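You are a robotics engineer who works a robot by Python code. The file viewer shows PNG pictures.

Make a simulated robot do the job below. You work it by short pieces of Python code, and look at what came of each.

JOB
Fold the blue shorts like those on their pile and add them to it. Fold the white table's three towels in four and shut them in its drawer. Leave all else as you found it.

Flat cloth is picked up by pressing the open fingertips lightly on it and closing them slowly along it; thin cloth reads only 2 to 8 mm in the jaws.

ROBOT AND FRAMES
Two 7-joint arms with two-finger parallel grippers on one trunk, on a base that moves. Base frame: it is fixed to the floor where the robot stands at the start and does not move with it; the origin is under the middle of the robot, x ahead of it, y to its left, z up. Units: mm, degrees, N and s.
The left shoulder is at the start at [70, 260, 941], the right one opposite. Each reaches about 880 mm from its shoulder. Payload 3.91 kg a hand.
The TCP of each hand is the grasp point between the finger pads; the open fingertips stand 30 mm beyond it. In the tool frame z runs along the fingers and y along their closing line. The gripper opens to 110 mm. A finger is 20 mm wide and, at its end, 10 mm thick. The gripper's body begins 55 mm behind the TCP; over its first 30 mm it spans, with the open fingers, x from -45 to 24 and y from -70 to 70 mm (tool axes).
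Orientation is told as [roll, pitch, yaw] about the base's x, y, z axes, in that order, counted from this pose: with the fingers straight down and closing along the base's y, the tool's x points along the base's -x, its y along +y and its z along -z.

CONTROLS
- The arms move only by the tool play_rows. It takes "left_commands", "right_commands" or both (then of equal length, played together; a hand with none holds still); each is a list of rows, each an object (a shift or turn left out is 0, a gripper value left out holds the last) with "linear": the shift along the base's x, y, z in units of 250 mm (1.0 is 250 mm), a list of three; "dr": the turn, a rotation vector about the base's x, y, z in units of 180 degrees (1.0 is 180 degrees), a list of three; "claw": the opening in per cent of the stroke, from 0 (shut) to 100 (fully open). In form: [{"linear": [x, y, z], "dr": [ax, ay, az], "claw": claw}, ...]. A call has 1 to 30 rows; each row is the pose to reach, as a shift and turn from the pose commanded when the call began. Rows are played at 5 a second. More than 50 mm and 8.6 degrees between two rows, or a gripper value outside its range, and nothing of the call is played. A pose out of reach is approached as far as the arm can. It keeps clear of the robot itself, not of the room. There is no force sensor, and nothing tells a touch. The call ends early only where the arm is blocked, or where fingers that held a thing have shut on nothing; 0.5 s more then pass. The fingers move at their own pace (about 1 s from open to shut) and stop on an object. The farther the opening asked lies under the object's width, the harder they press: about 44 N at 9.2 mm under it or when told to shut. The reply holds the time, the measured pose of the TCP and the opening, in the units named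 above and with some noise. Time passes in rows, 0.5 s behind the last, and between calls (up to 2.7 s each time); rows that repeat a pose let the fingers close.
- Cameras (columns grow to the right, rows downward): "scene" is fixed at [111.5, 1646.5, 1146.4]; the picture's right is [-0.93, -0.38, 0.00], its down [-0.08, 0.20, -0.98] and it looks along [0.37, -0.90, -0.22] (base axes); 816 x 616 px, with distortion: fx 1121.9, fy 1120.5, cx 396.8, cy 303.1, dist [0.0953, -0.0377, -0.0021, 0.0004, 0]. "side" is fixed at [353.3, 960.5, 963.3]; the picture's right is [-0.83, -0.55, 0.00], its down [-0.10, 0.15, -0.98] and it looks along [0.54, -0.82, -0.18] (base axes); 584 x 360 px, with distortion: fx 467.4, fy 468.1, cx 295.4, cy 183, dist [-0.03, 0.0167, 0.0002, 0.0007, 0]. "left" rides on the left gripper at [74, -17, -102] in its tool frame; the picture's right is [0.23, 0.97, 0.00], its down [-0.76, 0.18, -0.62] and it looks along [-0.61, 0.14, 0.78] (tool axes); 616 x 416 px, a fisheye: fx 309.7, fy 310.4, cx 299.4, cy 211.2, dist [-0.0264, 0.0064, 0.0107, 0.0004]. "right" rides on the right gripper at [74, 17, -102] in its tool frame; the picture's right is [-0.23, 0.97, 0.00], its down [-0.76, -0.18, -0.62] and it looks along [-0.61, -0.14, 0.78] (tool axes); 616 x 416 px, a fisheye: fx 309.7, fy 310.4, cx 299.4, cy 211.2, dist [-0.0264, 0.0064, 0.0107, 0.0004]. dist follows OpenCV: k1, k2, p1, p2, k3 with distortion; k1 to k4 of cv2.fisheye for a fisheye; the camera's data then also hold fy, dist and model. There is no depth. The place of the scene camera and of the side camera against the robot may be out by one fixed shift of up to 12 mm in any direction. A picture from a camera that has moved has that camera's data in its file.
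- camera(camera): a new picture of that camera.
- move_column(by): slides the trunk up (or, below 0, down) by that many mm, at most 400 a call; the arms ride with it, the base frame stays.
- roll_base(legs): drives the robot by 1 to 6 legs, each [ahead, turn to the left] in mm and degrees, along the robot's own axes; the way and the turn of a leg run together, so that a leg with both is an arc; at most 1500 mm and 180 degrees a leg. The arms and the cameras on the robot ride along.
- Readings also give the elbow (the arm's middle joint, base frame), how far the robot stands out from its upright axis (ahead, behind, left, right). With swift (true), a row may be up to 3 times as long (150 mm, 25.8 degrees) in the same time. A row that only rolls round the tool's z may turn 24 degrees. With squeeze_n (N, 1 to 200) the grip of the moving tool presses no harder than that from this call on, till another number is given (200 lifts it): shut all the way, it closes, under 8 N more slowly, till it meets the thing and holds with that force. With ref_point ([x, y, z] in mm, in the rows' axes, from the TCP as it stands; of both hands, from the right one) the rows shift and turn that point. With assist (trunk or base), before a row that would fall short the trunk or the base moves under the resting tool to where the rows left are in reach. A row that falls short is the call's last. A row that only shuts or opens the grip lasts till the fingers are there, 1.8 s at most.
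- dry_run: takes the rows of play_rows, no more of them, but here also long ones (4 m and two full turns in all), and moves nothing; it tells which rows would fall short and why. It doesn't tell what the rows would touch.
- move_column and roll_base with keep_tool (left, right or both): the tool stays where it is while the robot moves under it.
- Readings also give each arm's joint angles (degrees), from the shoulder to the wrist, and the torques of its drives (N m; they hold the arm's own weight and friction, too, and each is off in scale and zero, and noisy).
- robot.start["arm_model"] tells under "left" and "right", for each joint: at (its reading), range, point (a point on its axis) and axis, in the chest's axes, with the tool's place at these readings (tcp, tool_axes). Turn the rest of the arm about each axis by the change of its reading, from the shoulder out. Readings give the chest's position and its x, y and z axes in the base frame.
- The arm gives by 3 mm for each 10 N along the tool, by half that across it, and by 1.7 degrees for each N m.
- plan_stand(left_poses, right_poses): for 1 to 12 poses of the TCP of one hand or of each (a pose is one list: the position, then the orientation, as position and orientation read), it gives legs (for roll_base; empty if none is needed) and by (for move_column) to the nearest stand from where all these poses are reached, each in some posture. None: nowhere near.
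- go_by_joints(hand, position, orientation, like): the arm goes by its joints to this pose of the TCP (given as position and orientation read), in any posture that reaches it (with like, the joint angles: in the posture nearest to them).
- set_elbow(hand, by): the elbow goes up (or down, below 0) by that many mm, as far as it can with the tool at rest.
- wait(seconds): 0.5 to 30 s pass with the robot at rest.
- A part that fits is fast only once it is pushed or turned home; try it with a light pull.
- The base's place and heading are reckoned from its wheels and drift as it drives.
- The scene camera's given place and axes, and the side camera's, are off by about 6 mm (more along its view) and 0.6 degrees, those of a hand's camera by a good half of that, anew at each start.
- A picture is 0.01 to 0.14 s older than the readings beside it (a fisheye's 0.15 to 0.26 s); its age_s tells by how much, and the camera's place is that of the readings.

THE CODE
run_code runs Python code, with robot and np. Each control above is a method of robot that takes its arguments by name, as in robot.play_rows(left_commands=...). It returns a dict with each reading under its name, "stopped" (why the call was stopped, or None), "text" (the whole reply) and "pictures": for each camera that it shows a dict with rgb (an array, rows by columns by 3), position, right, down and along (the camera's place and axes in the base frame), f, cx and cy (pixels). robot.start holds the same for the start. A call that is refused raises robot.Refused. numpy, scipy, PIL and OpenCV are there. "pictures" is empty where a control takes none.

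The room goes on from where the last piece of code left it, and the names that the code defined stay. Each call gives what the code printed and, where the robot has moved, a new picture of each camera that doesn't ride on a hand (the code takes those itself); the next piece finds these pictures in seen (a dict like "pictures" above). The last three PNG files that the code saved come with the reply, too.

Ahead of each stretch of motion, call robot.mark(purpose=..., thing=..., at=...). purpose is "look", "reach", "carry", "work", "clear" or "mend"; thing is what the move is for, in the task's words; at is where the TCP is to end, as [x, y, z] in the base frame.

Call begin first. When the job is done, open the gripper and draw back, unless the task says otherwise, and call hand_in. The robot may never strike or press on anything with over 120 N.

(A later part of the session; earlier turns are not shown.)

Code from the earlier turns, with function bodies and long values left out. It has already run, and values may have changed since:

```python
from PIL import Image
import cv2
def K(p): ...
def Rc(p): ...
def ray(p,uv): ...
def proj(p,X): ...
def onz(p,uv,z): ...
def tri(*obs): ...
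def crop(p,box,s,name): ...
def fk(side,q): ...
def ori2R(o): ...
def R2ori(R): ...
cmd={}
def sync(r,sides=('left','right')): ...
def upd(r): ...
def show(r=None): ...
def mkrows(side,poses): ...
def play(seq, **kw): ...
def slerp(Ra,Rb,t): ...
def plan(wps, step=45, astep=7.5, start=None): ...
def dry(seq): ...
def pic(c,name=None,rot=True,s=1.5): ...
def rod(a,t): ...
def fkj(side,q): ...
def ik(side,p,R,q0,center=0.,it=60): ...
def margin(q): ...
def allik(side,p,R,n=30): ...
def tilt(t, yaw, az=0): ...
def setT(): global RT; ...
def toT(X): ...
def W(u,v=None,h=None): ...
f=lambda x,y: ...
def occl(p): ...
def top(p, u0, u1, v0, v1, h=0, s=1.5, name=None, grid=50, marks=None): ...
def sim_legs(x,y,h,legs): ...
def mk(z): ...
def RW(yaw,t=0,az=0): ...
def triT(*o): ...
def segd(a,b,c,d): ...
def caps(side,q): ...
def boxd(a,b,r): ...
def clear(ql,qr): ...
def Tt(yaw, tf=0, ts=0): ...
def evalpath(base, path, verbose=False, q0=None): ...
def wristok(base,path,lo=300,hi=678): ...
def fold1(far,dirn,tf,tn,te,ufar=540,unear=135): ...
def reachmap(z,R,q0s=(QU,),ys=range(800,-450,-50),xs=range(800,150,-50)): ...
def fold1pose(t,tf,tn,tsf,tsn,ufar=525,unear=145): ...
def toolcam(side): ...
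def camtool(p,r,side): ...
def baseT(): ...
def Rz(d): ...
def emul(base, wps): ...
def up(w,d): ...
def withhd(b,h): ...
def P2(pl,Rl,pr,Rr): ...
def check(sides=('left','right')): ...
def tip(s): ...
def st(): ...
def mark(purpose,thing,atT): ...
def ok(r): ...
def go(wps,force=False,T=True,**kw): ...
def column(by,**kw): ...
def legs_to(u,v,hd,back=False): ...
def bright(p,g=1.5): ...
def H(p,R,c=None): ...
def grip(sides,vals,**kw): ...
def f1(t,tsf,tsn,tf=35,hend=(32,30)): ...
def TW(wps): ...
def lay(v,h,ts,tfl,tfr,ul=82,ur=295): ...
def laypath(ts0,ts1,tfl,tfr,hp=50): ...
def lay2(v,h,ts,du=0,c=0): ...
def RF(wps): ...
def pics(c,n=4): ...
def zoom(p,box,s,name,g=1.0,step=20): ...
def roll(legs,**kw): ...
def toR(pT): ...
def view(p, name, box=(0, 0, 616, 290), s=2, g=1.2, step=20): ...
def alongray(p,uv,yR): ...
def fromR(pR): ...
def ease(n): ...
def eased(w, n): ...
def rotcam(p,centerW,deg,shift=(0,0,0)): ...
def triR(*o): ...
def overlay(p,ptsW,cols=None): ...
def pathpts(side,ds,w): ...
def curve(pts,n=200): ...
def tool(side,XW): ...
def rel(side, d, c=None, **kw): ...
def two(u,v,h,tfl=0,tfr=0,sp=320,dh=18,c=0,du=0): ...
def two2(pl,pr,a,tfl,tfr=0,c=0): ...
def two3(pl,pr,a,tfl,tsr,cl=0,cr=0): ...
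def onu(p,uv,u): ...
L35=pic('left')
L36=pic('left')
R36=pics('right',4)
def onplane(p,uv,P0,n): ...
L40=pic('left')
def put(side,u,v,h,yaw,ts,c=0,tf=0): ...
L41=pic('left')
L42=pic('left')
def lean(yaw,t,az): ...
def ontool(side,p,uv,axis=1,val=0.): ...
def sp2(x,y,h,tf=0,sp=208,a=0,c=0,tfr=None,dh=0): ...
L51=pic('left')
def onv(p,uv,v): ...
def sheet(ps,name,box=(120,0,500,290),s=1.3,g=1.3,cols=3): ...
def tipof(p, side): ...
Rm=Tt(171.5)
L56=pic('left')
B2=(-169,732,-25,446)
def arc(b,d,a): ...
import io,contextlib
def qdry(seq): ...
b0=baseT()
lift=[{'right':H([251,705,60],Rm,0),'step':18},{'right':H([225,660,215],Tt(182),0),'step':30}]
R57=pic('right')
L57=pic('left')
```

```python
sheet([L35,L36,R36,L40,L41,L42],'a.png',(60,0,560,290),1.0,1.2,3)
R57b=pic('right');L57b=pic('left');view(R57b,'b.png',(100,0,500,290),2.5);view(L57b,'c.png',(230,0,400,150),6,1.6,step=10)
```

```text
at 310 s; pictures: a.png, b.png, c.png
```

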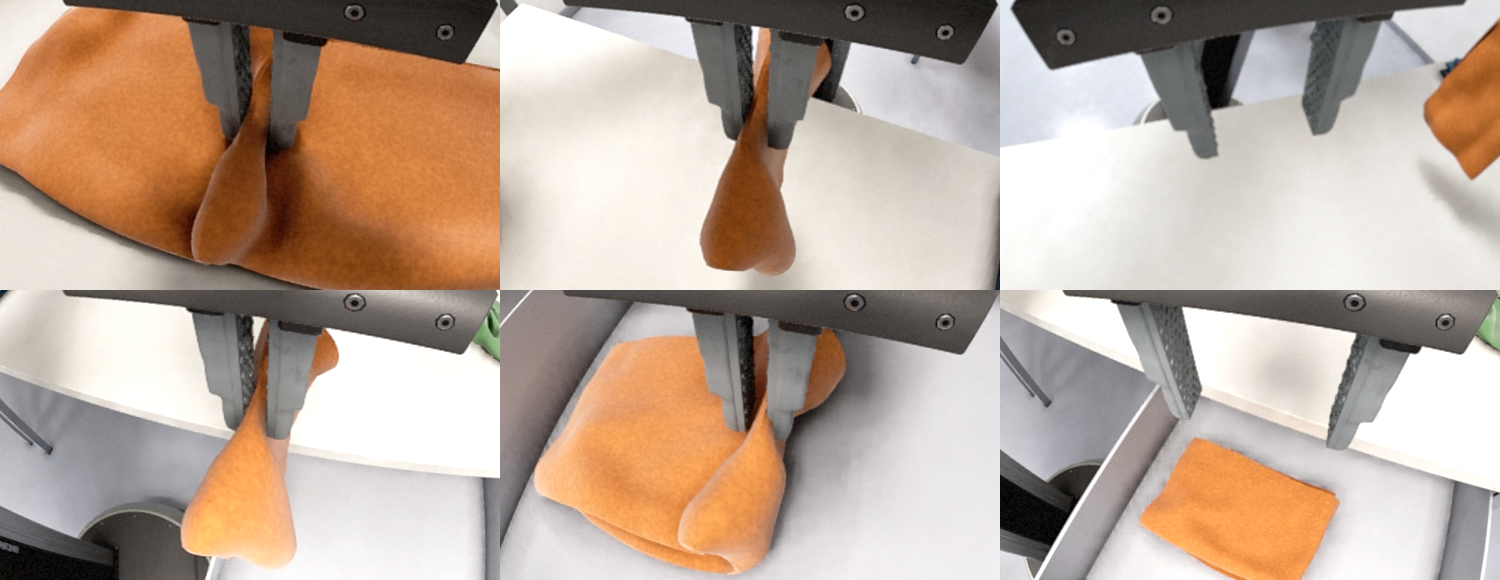

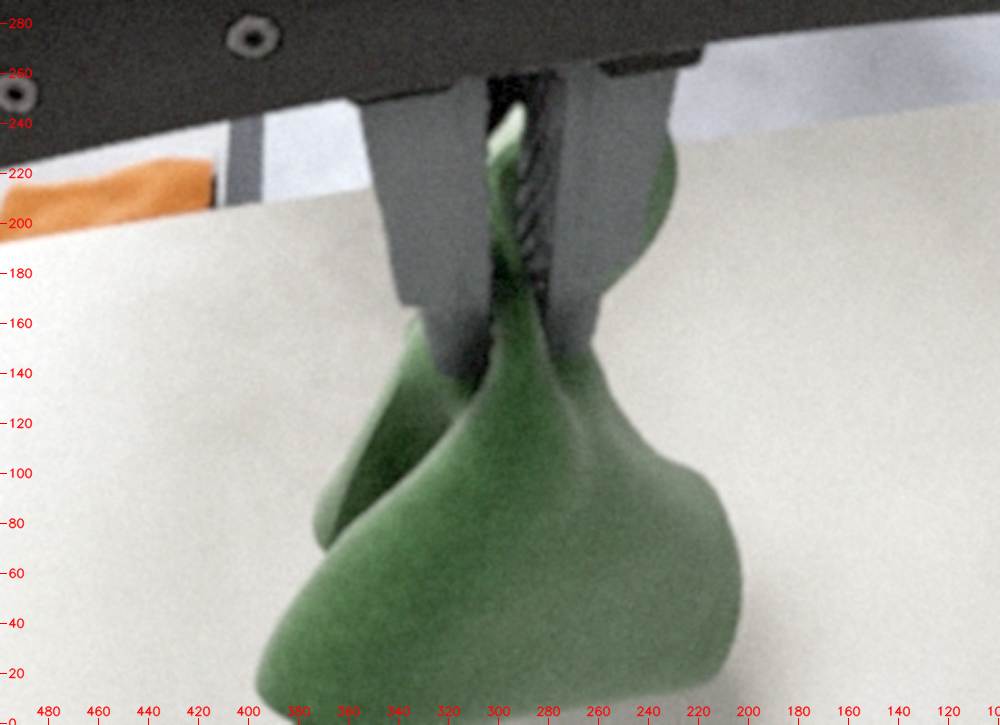

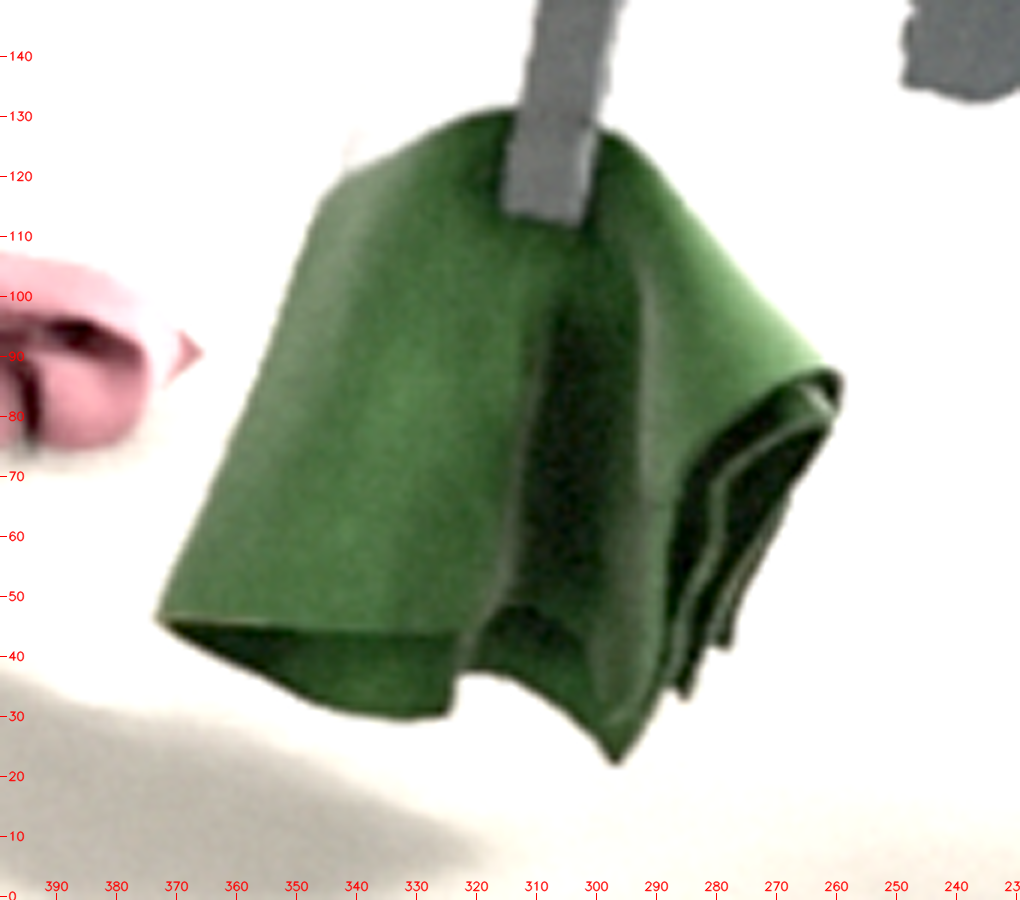

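```python
def epi(p1,uv1,p2,img,col=(255,0,0),ds=None,lab=''):
    d=ray(p1,uv1).ravel();o=np.array(p1['position'])
    ds=np.arange(100,700,10) if ds is None else ds
    X=o+np.outer(ds,d);m=proj(p2,X)
    return X,m
im=bright(R57b,1.3)['rgb'].copy();s=2.5;im=cv2.resize(im,None,fx=s,fy=s,interpolation=cv2.INTER_CUBIC);im=np.ascontiguousarray(im[::-1,::-1]);Hh,Ww=im.shape[:2]
for k,(uv,c) in enumerate([((373,46),(255,0,0)),((345,118),(0,0,255)),((324,31),(255,0,255)),((259,85),(255,255,0)),((297,22),(0,255,255))]):
    X,m=epi(L57b,uv,R57b,None,ds=np.arange(340,600,10))
    for x,q in zip(X,m):
        P=(int(Ww-1-q[0]*s),int(Hh-1-q[1]*s));cv2.circle(im,P,2,c,-1)
        t=toT(x)-tip('right')
        if int(round(np.linalg.norm(x-L57b['position'])))%40==20: cv2.putText(im,'%d,%d,%d'%tuple(t),(P[0]+3,P[1]-3),0,.38,c,1,cv2.LINE_AA)
Image.fromarray(im[300:,250:1300]).save('a.png');print(toT(L57b['position']))
```

```text
[ 163.  1148.6  344.6]
at 310 s; pictures: a.png
```

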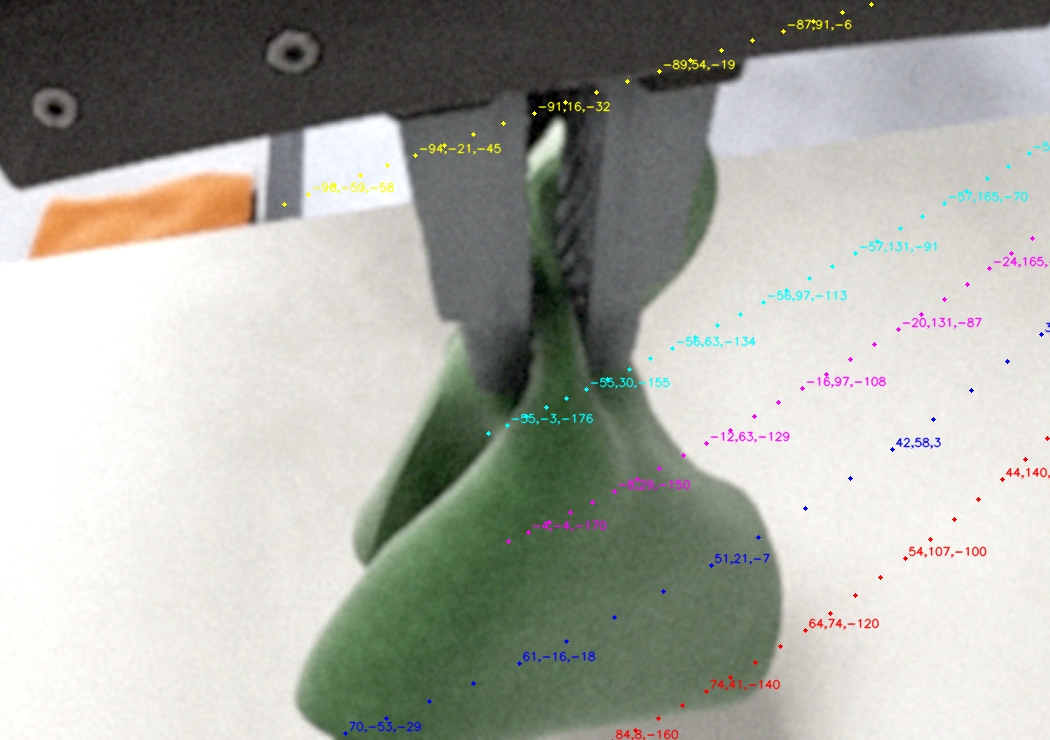

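```python
PA=np.array([200,790,300.])
def Rr(t,yaw=90): return Tt(yaw,0,t)
def Rl(t): return Tt(-90,0,-t)
A=[{'right':H(PA,Tt(100),0),'left':H(PA+[0,46+58,-35+54],Rl(47),52),'astep':6}]
def rot_v(t): return rod(np.array([1.,0,0]),np.radians(t))
test=A+[{'left':H(PA+[0,46,-35],Rl(47),52)},{'right':H(PA+[0,0,0],Tt(90,0,75),0),'left':H(PA+rot_v(75)@[0,53,-24],Rl(-40),0)},{'right':H(PA+[0,0,-70],Tt(90,0,75),0)},{'right':H([200,690,260],Tt(90,0,5),0),'left':H([200,835,260],Rl(5),0)}]
print(qdry(plan(TW(test),step=100,astep=14))[:700])
```

```text
left hand would fall short: row 21, 22, 23, 24, 25 (row 21: the arm would meet the robot's body; short by 3.0 mm and 3.0 degrees; another posture of the arm reaches the last pose; with assist the robot looks for a place from which the rows are in reach)
at 310 s; pictures: scene, side
```

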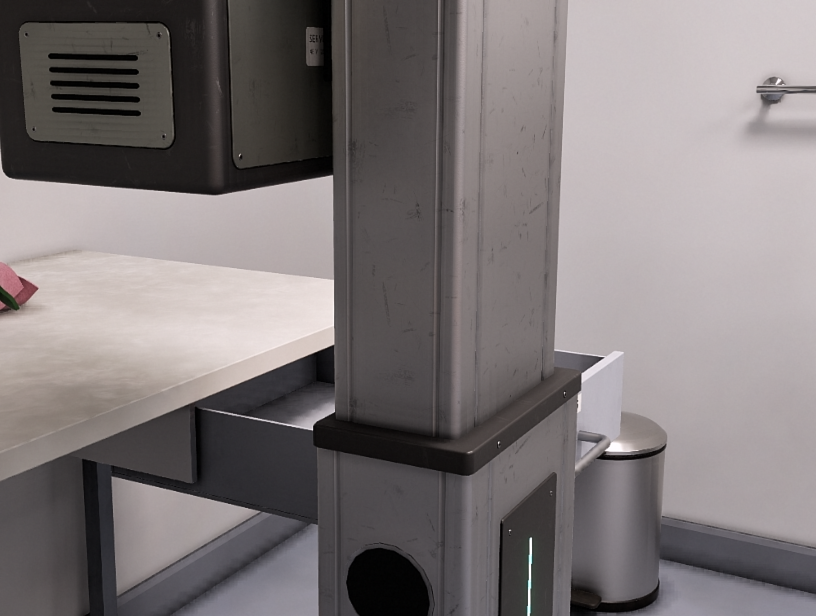

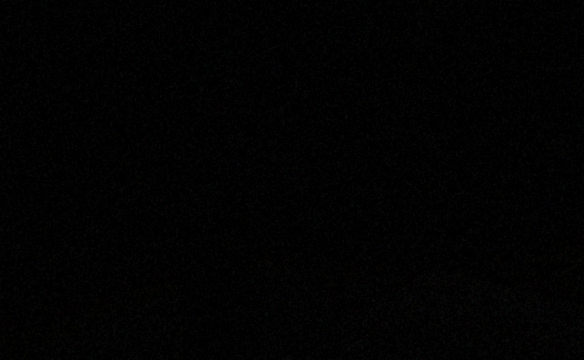

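```python
for PB in ([230,850,270],[260,880,270],[260,930,260],[220,930,260],[300,880,260]):
  for lo in (-40,-30):
    PB=np.array(PB,float)
    test=A+[{'left':H(PA+[0,46,-35],Rl(47),52)},{'right':H(PB,Tt(90,0,75),0),'left':H(PB+rot_v(75)@[0,53,-24],Rl(lo),0)},{'right':H(PB+[0,0,-70],Tt(90,0,75),0)},{'right':H([230,700,260],Tt(90,0,5),0),'left':H([230,845,260],Rl(5),0)}]
    seq=plan(TW(test),step=110,astep=15)
    print(PB,lo,len(seq['left']),qdry(seq)[:160])
```

```text
[230. 850. 270.] -40 27 left hand would fall short: row 21, 22 (row 21: the arm would meet the robot's body; short by 5.0 mm and 7.0 degrees; another posture of the arm reaches the las
[230. 850. 270.] -30 27 every row is in reach
[260. 880. 270.] -40 27 left hand would fall short: row 21, 22 (row 21: the arm would meet the robot's body; short by 4.0 mm and 4.0 degrees; another posture of the arm reaches the las
[260. 880. 270.] -30 27 every row is in reach
[260. 930. 260.] -40 27 every row is in reach
[260. 930. 260.] -30 27 every row is in reach
[220. 930. 260.] -40 27 every row is in reach
[220. 930. 260.] -30 27 every row is in reach
[300. 880. 260.] -40 27 left hand would fall short: row 21, 22, 23 (row 21: joint 3, 5 at its end (1 is at the shoulder); short by 10.0 mm and 7.0 degrees; another posture of the arm r
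[300. 880. 260.] -30 27 every row is in reach
at 310 s; pictures: scene, side
```

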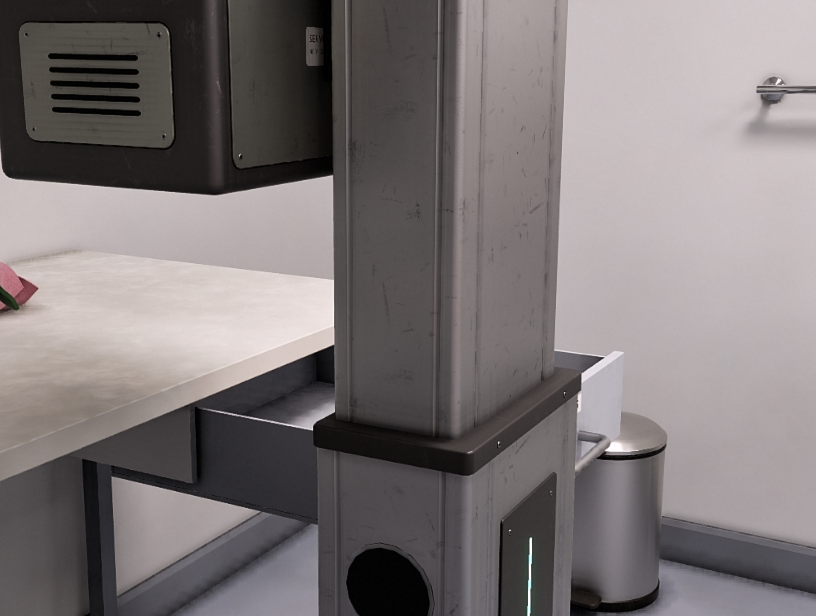

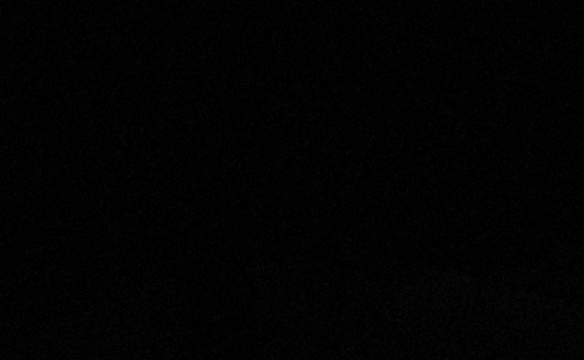

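```python
PA=np.array([215,790,260.])
A=[{'right':H(PA,Tt(100),0),'left':H(PA+[0,46+62,-35+58],Rl(47),52),'astep':6.5}]
mark('mend','green towel',PA+[0,130,43])
r=go(A);st()
```

```text
13 rows; every row is in reach
t 314.0 baseT [-300.2  761.4    0.2  445.2] stopped None
  left tip [215.6 898.2 283.2] w 55.8 q [101.  49. -99. 109. -42.  27.  73.] tq [24.73, -1.67, 10.18, -0.71, 1.69, 0.07, -0.15]
  right tip [214.7 790.6 260.1] w 8.1 q [ 117.   -6. -111.   83.  -70.   29.   80.] tq [23.11, 6.51, 7.08, -6.87, -0.09, 0.01, 0.23]
at 314 s; pictures: scene, side
```

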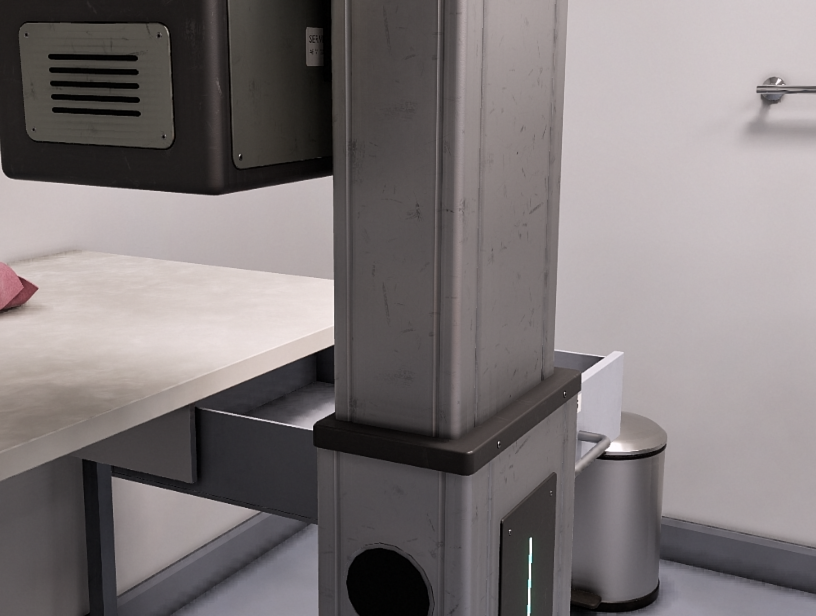

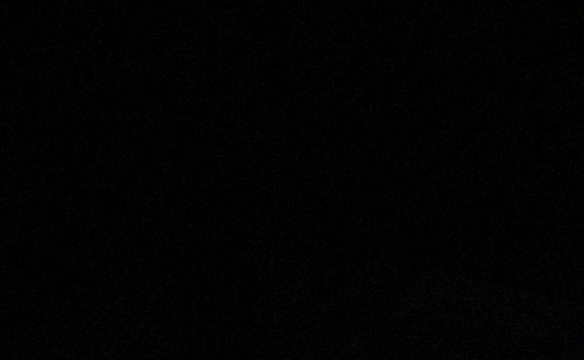

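```python
R58=pic('right');L58=pic('left');view(R58,'a.png',(100,0,500,290),2.5);view(L58,'b.png',(100,0,500,290),2.5,1.5)
```

```text
at 316 s; pictures: a.png, b.png
```

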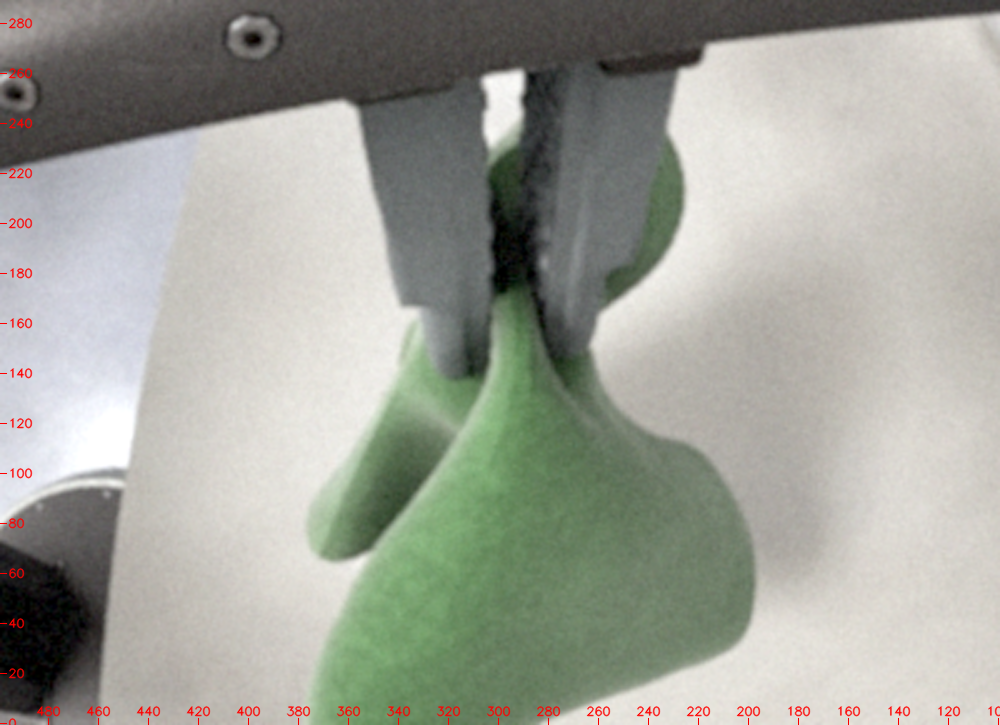

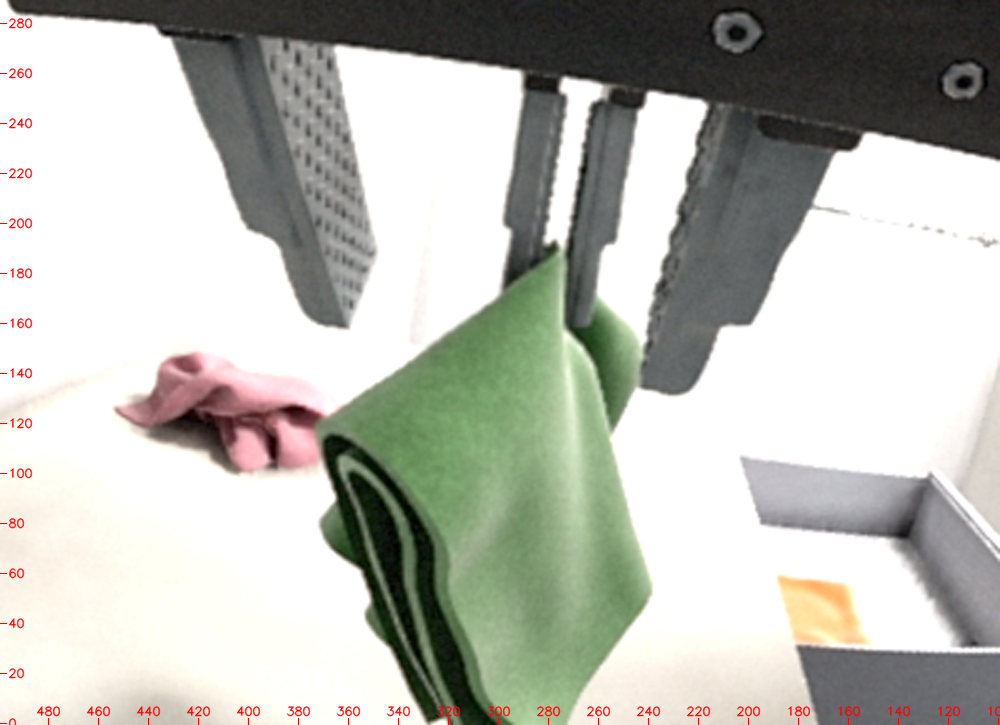

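```python
def rayT(p,uv): return toT(p['position']),(ray(p,uv).ravel()@RT)
def atdist(p,uv,C,dist,near=True):
    o,d=rayT(p,uv);b=d@(C-o);q=dist**2-(np.sum((C-o)**2)-b*b)
    return o+d*(b+(-1 if near else 1)*np.sqrt(max(q,0)))
tr=np.array(tip('right'));o,d=rayT(L58,(277,192));ap=o+d*((tr[1]+8-o[1])/d[1]);print('apex',(ap-tr).round())
ap=tr+[0,0,24]
pts={}
for nm,uv,ds in (('end',(368,117),103),('e30',(348,78),107),('e60',(335,45),119),('e90',(318,10),137)):
    pts[nm]=atdist(L58,uv,ap,ds);print(nm,(pts[nm]-tr).round(),np.linalg.norm(pts[nm]-pts['end']).round())
n=np.cross(pts['end']-ap,pts['e60']-ap);n/=np.linalg.norm(n);print('normal',n.round(2))
print(proj(R58,W(np.array([pts[k] for k in pts]))).round())
view(L58,'a.png',(220,0,400,210),4.5,1.6,step=10)
```

```text
apex [-2.  8. 25.]
end [ 42.  81. -23.] 0.0
e30 [ 31.  59. -61.] 45.0
e60 [ 15.  77. -75.] 59.0
e90 [ -4.  99. -84.] 78.0
normal [-0.7  0.6  0.3]
[[248. 250.]
 [264. 194.]
 [287. 200.]
 [310. 213.]]
at 316 s; pictures: a.png
```

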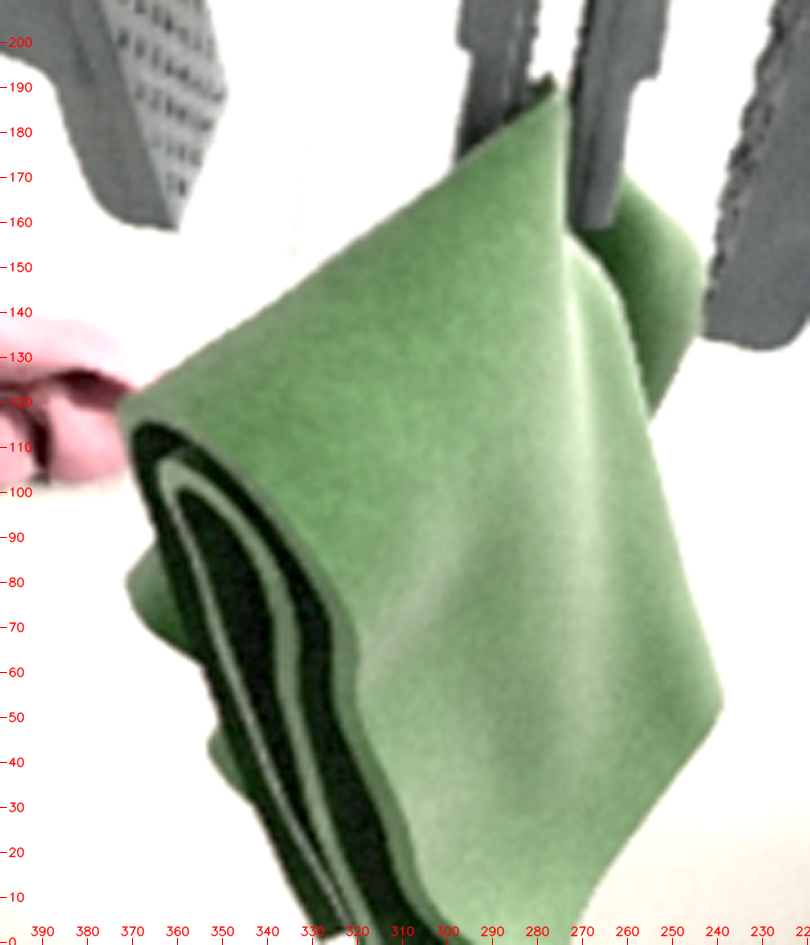

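```python
for q in ((230,228),(228,215),(235,240)):
    E,e=triT((L58,(370,117)),(R58,q));print(q,(E-tr).round(),e,np.linalg.norm(E-ap).round())
E,_=triT((L58,(369,117)),(R58,(232,232)))
rd=(E-ap)/np.linalg.norm(E-ap);print('ridge dir',rd.round(2),'az',np.degrees(np.arctan2(rd[1],rd[0])).round(),'droop',np.degrees(np.arcsin(-rd[2])).round())
def onplane(p,uv,P0,n):
    o,d=rayT(p,uv);return o+d*((P0-o)@n)/(d@n)
for uv in ((350,85),(340,60),(322,10),(321,65),(358,65)):
    X=onplane(L58,uv,E,rd);print(uv,(X-tr).round(),np.linalg.norm(X-E).round())
```

```text
(230, 228) [ 51.  65. -30.] [3.5, 3.4] 99.0
(228, 215) [ 53.  57. -35.] [1.8, 1.9] 97.0
(235, 240) [ 48.  73. -27.] [3.7, 3.4] 101.0
ridge dir [ 0.5  0.7 -0.5] az 54.0 droop 32.0
(350, 85) [ 33.  58. -56.] 33.0
(340, 60) [ 28.  32. -94.] 77.0
(322, 10) [  17.  -89. -260.] 281.0
(321, 65) [  7.  80. -53.] 51.0
(358, 65) [  57.  -13. -124.] 125.0
at 316 s; pictures: none, as the robot has not moved
```

```python
e=np.array([-0.47,-0.34,-0.81]);e-=rd*(e@rd);e/=np.linalg.norm(e)
z=np.cos(np.radians(15))*e-np.sin(np.radians(15))*rd
x=rd-z*(rd@z);x/=np.linalg.norm(x);Rg=np.c_[x,np.cross(z,x),z]
print(Rg.round(2),Rl(47).round(2))
Gp=ap+78*rd
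pre=[{'left':H(Gp-28*z,Rg,52),'step':25}]
print(qdry(plan(TW(pre+[{'left':H(Gp+28*z,Rg,52)}]))))
mark('mend','green towel',Gp)
r=go(pre);st()
L59=pic('left');R59=pic('right')
view(overlay(L59,*pathpts('left',(28,56),56)),'a.png',(150,0,450,290),3,1.5,step=10);view(R59,'b.png',(100,0,500,290),2.5)
```

```text
[[ 0.4  0.7 -0.6]
 [ 0.6 -0.7 -0.5]
 [-0.7 -0.1 -0.7]] [[-0.   1.   0. ]
 [ 0.7  0.  -0.7]
 [-0.7 -0.  -0.7]]
every row is in reach
6 rows; every row is in reach
t 318.1 baseT [-300.   761.8    0.2  446.8] stopped None
  left tip [270.2 858.1 260.2] w 55.8 q [ 106.    6. -138.   52.  -42.   89.   30.] tq [33.31, 0.63, 5.05, -4.64, 0.45, 0.49, -0.24]
  right tip [214.7 790.9 260. ] w 8.1 q [ 117.   -6. -111.   83.  -70.   29.   80.] tq [23.35, 6.06, 6.6, -7.17, -0.08, 0.08, 0.24]
at 319 s; pictures: scene, side, a.png, b.png
```

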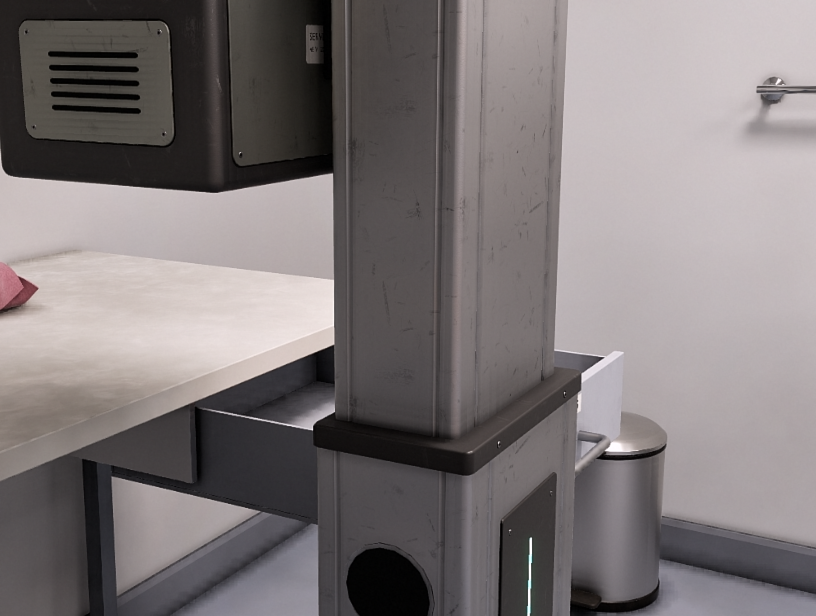

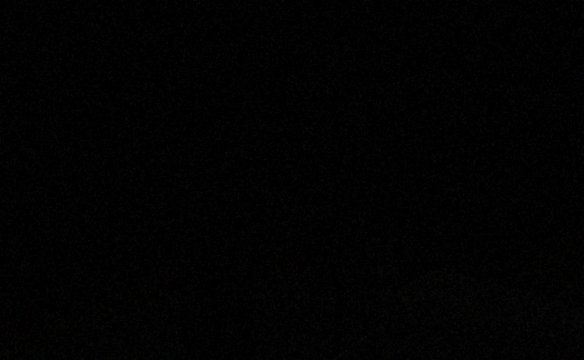

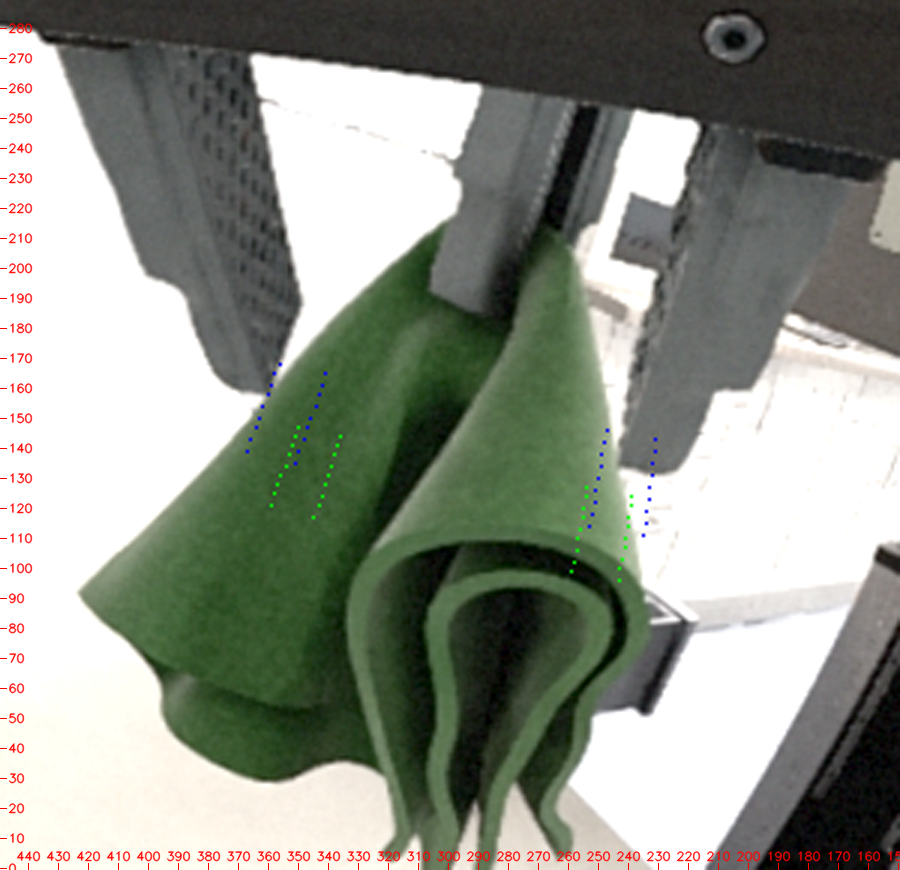

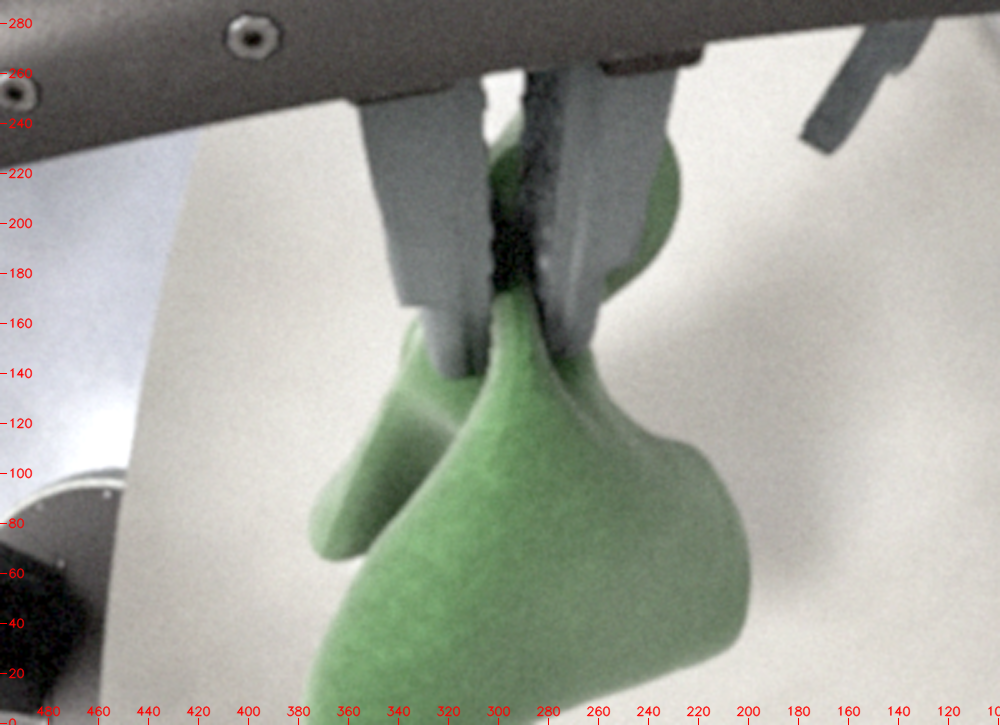

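```python
for q in ((368,117),(362,113),(355,106)):
    X,e=tri((L59,(287,107)),(L58,q));print(q,tool('left',X).round(),e,(toT(X)-tr).round(),np.linalg.norm(toT(X)-ap).round())
print(tool('left',W(ap)).round(),tool('left',W(tr)).round())
for uv in ((333,88),(233,82),(287,107),(280,94),(300,20),(285,20)): print(uv,ontool(L59,'left',uv,0,18).round() if False else '')
```

```text
(368, 117) [ 20. -11.  20.] [1.1, 0.8] [ 43.  77. -26.] 101.0
(362, 113) [ 19. -11.  25.] [0.1, 0.1] [ 40.  73. -29.] 99.0
(355, 106) [ 18. -11.  33.] [2.7, 2.2] [ 36.  69. -33.] 96.0
[-76.  -0.  49.] [-59.   3.  64.]
(333, 88) 
(233, 82) 
(287, 107) 
(280, 94) 
(300, 20) 
(285, 20)
at 319 s; pictures: none, as the robot has not moved
```

```python
w=[rel('left',[-4,-9,10],60,n=2),rel('left',[-4,-9,62],60,step=18)]
print(qdry(plan(w)))
r=go(w,T=False)
r=go([{'left':(None,None,25)},{'left':(None,None,0)}]);st()
L60=pic('left');R60=pic('right')
view(L60,'a.png',(150,0,450,290),3,1.5,step=10);view(R60,'b.png',(100,0,500,290),2.5)
```

```text
every row is in reach
5 rows; every row is in reach
2 rows; every row is in reach
t 329.2 baseT [-300.1  761.4    0.2  446.8] stopped None
  left tip [227.3 831.6 224.2] w 9.1 q [ 103.   11. -126.   66.  -48.   73.   32.] tq [31.5, 0.44, 6.74, -3.04, 0.6, 0.55, -0.29]
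  right tip [214.8 790.5 260.1] w 8.1 q [ 117.   -6. -111.   83.  -70.   29.   80.] tq [23.29, 6.2, 7.11, -6.7, -0.08, 0.11, 0.23]
at 330 s; pictures: scene, side, a.png, b.png
```

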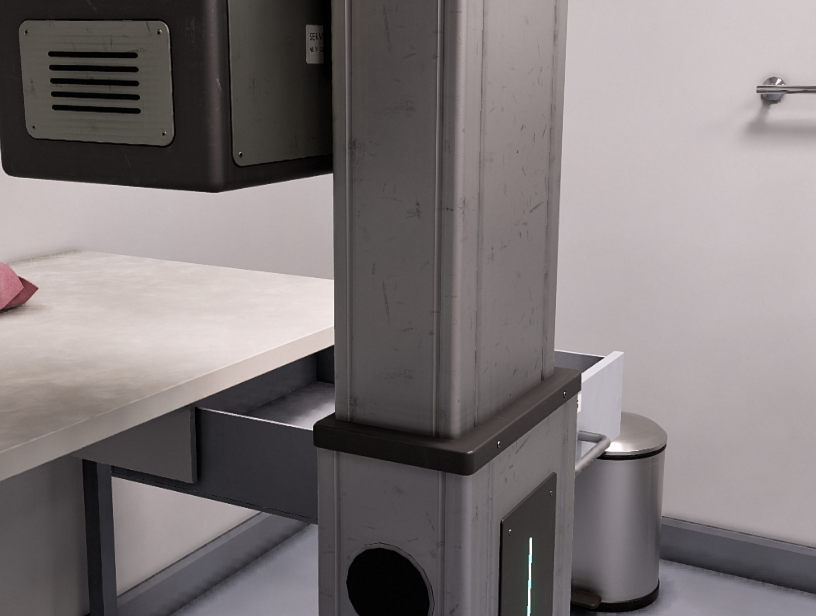

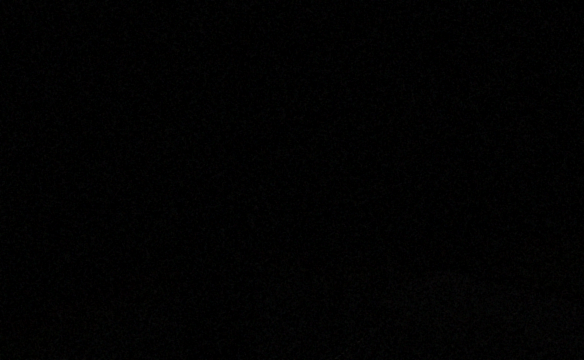

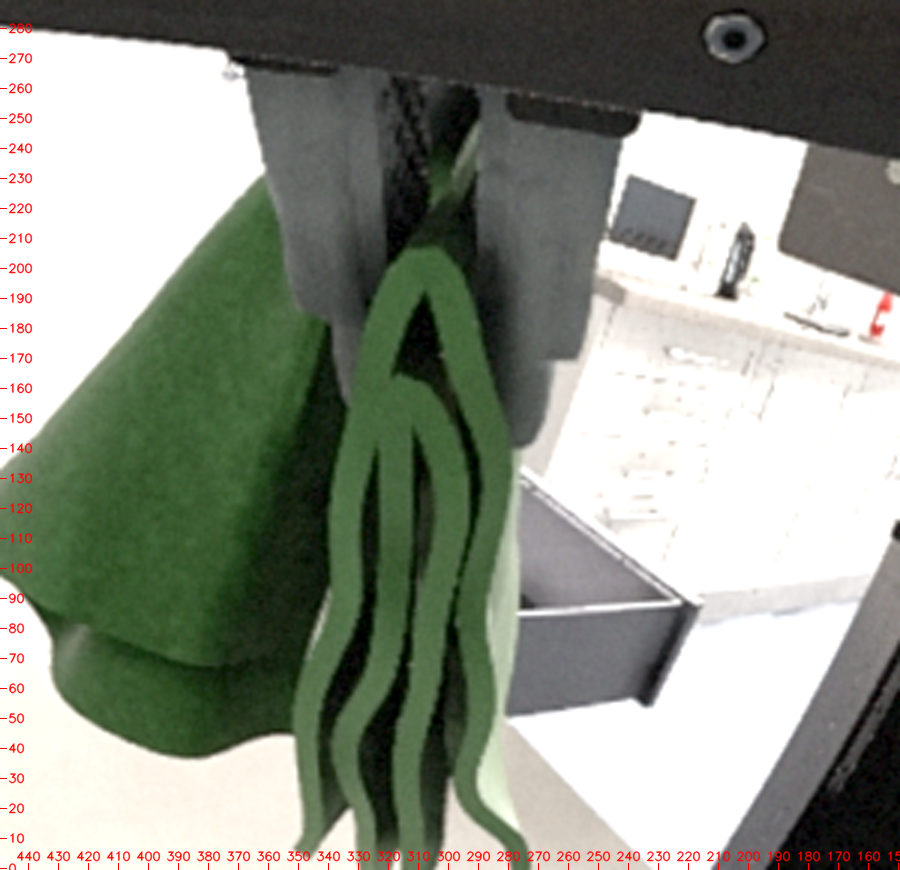

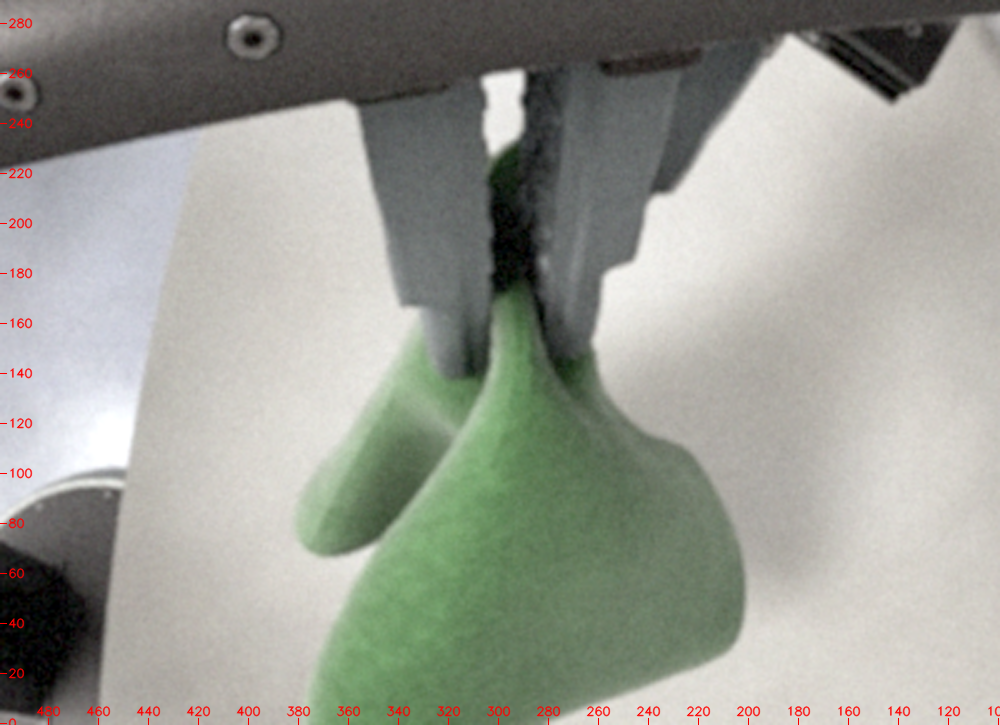

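```python
def cur(side): 
    R=RT.T@cmd[side][1];return toT(cmd[side][0])+30*R[:,2],R
tR,RR=cur('right');tL,RL=cur('left')
a0=tR-24*RR[:,2];b0_=tL-42*RL[:,2];seg=b0_-a0;Ls=np.linalg.norm(seg);print(Ls)
def vslerp(a,b,t):
    a=a/np.linalg.norm(a);b=b/np.linalg.norm(b);w=np.arccos(np.clip(a@b,-1,1));return (np.sin((1-t)*w)*a+np.sin(t*w)*b)/np.sin(w)
a1=np.array([225,905,268.]);s1=np.array([0,np.cos(np.radians(58)),np.sin(np.radians(58))]);RR1=Tt(90,0,76);RL1=Rl(-40)
wp=[];N=15
for i in range(1,N+1):
    t=i/N;a=a0*(1-t)+a1*t;s=vslerp(seg,s1,t)*(Ls-1.5*t);R1=slerp(RR,RR1,t);R2=slerp(RL,RL1,t)
    wp.append({'right':H(a+24*R1[:,2],R1,0),'left':H(a+s+42*R2[:,2],R2,0),'astep':8.5})
seq=plan(TW(wp));print(len(seq['left']),qdry(seq))
mark('mend','green towel',a1)
r=go(wp);st()
```

```text
77.55056435837375
15 every row is in reach
15 rows; every row is in reach
t 333.7 baseT [-299.9  761.5    0.2  446.1] stopped None
  left tip [225.3 972.3 299.7] w 9.0 q [ 129.  -12. -143.   92.  -76.   37.   76.] tq [25.83, 6.6, 2.55, -3.89, -1.46, -0.32, 0.11]
  right tip [225.1 928.7 262.2] w 8.0 q [ 75.  17. -88.  93. -16.  10.  73.] tq [24.67, 1.02, 10.74, -1.25, 2.14, 0.38, 0.19]
at 334 s; pictures: scene, side
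```

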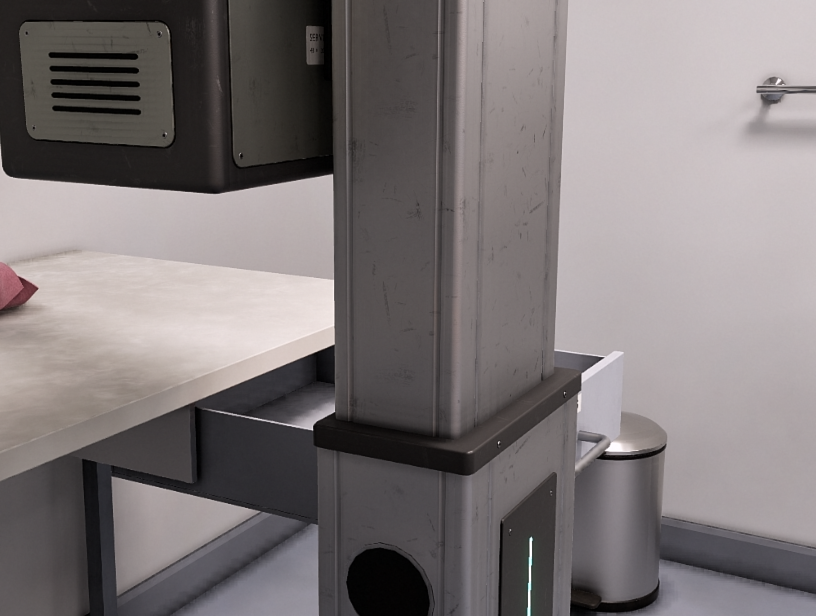

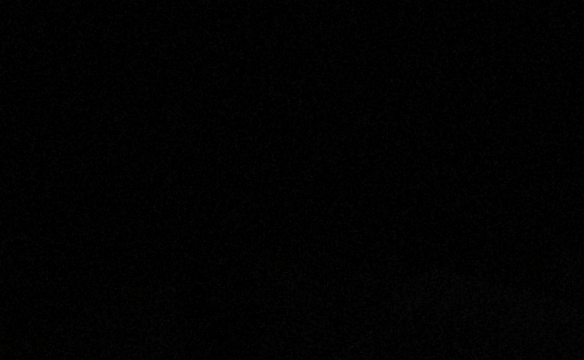

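```python
L61=pic('left');R61=pic('right')
view(L61,'a.png',(100,0,500,290),2.5,1.4);view(R61,'b.png',(100,0,500,290),2.5,1.4);print(toT(L61['position']),toT(R61['position']))
```

```text
[207.9 944.1 448.4] [207.9 782.4 223.5]
at 335 s; pictures: a.png, b.png
```

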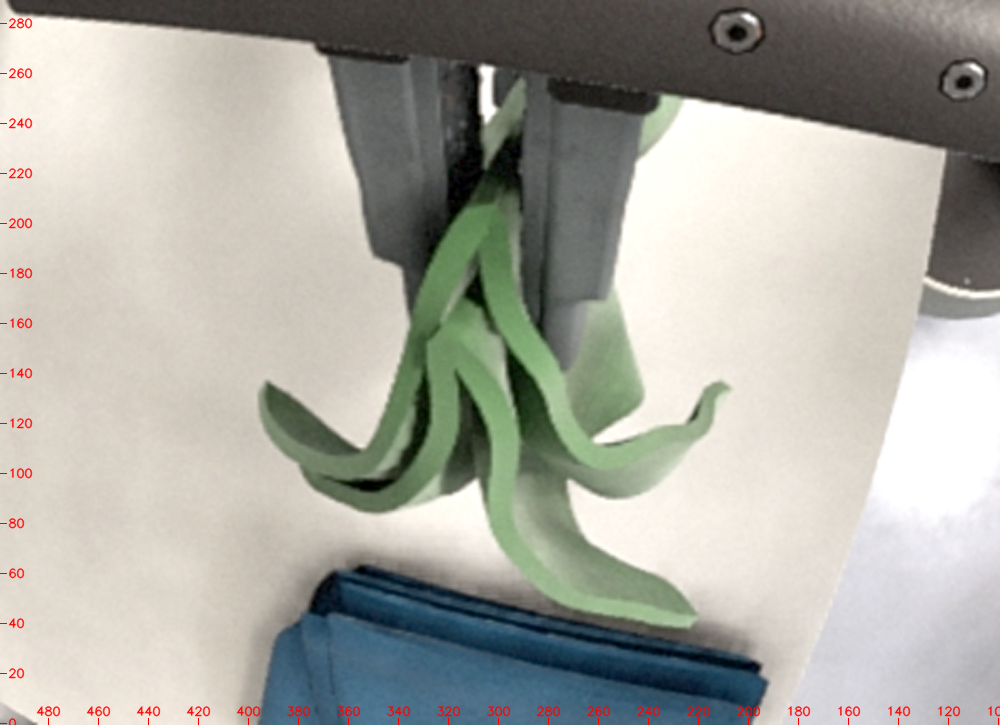

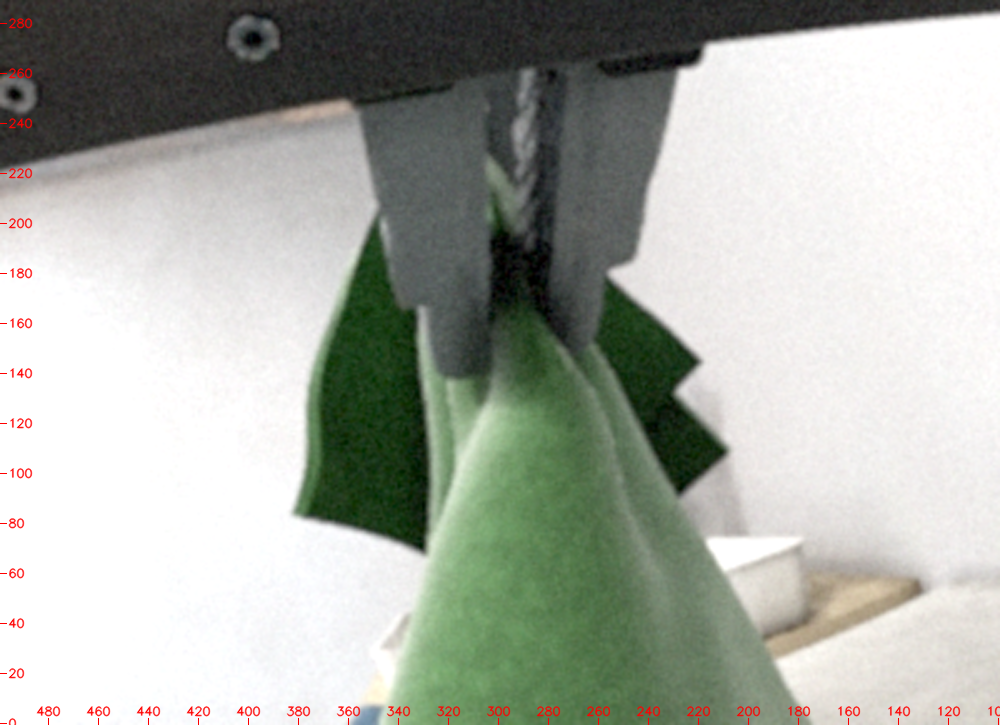

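```python
w=[{'right':H([225,932,260],RR1,24),'n':2},{'right':H([225,936,252],RR1,24),'n':1},{'right':H([225,936,178],RR1,24),'step':13}]
mark('mend','green towel',[225,907,185])
r=go(w);st()
```

```text
9 rows; every row is in reach
t 337.7 baseT [-300.   761.2    0.2  446.1] stopped None
  left tip [225.1 972.  299.6] w 9.0 q [ 129.  -12. -143.   92.  -76.   37.   76.] tq [25.75, 7.22, 2.26, -4.16, -1.61, -0.31, 0.07]
  right tip [224.9 936.4 177.5] w 26.0 q [ 68.  14. -92.  85. -11.  13.  64.] tq [23.34, -0.75, 9.7, -0.55, 1.74, 0.59, 0.13]
at 338 s; pictures: scene, side
```

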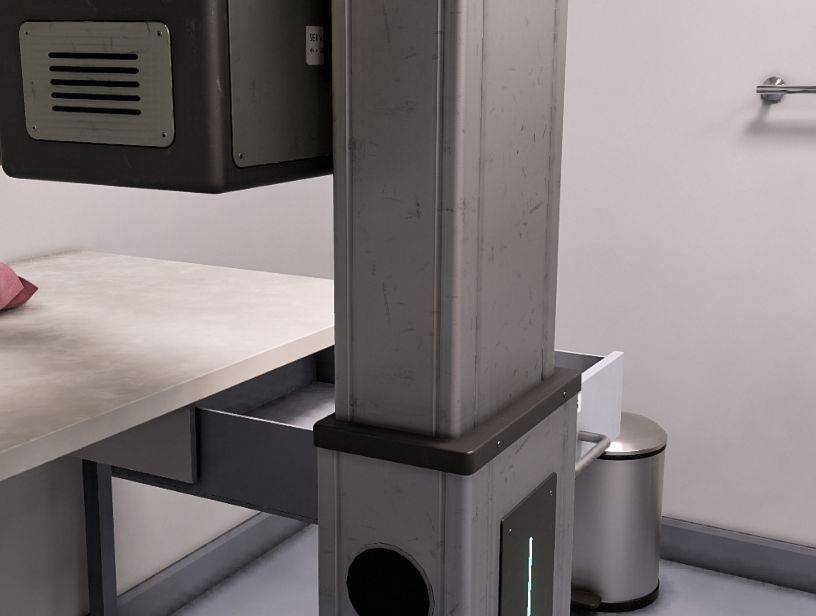

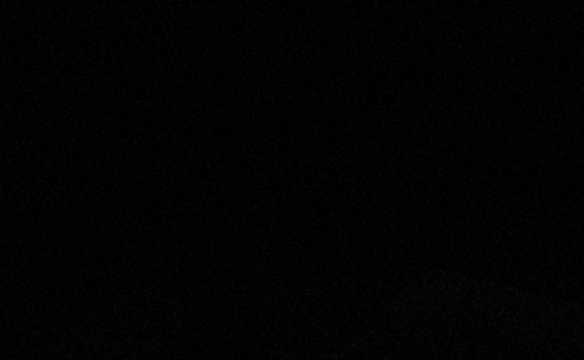

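```python
L62=pic('left');R62=pic('right')
view(L62,'a.png',(100,0,500,290),2.5,1.4);view(R62,'b.png',(100,0,500,290),2.5,1.4)
```

```text
at 340 s; pictures: a.png, b.png
```

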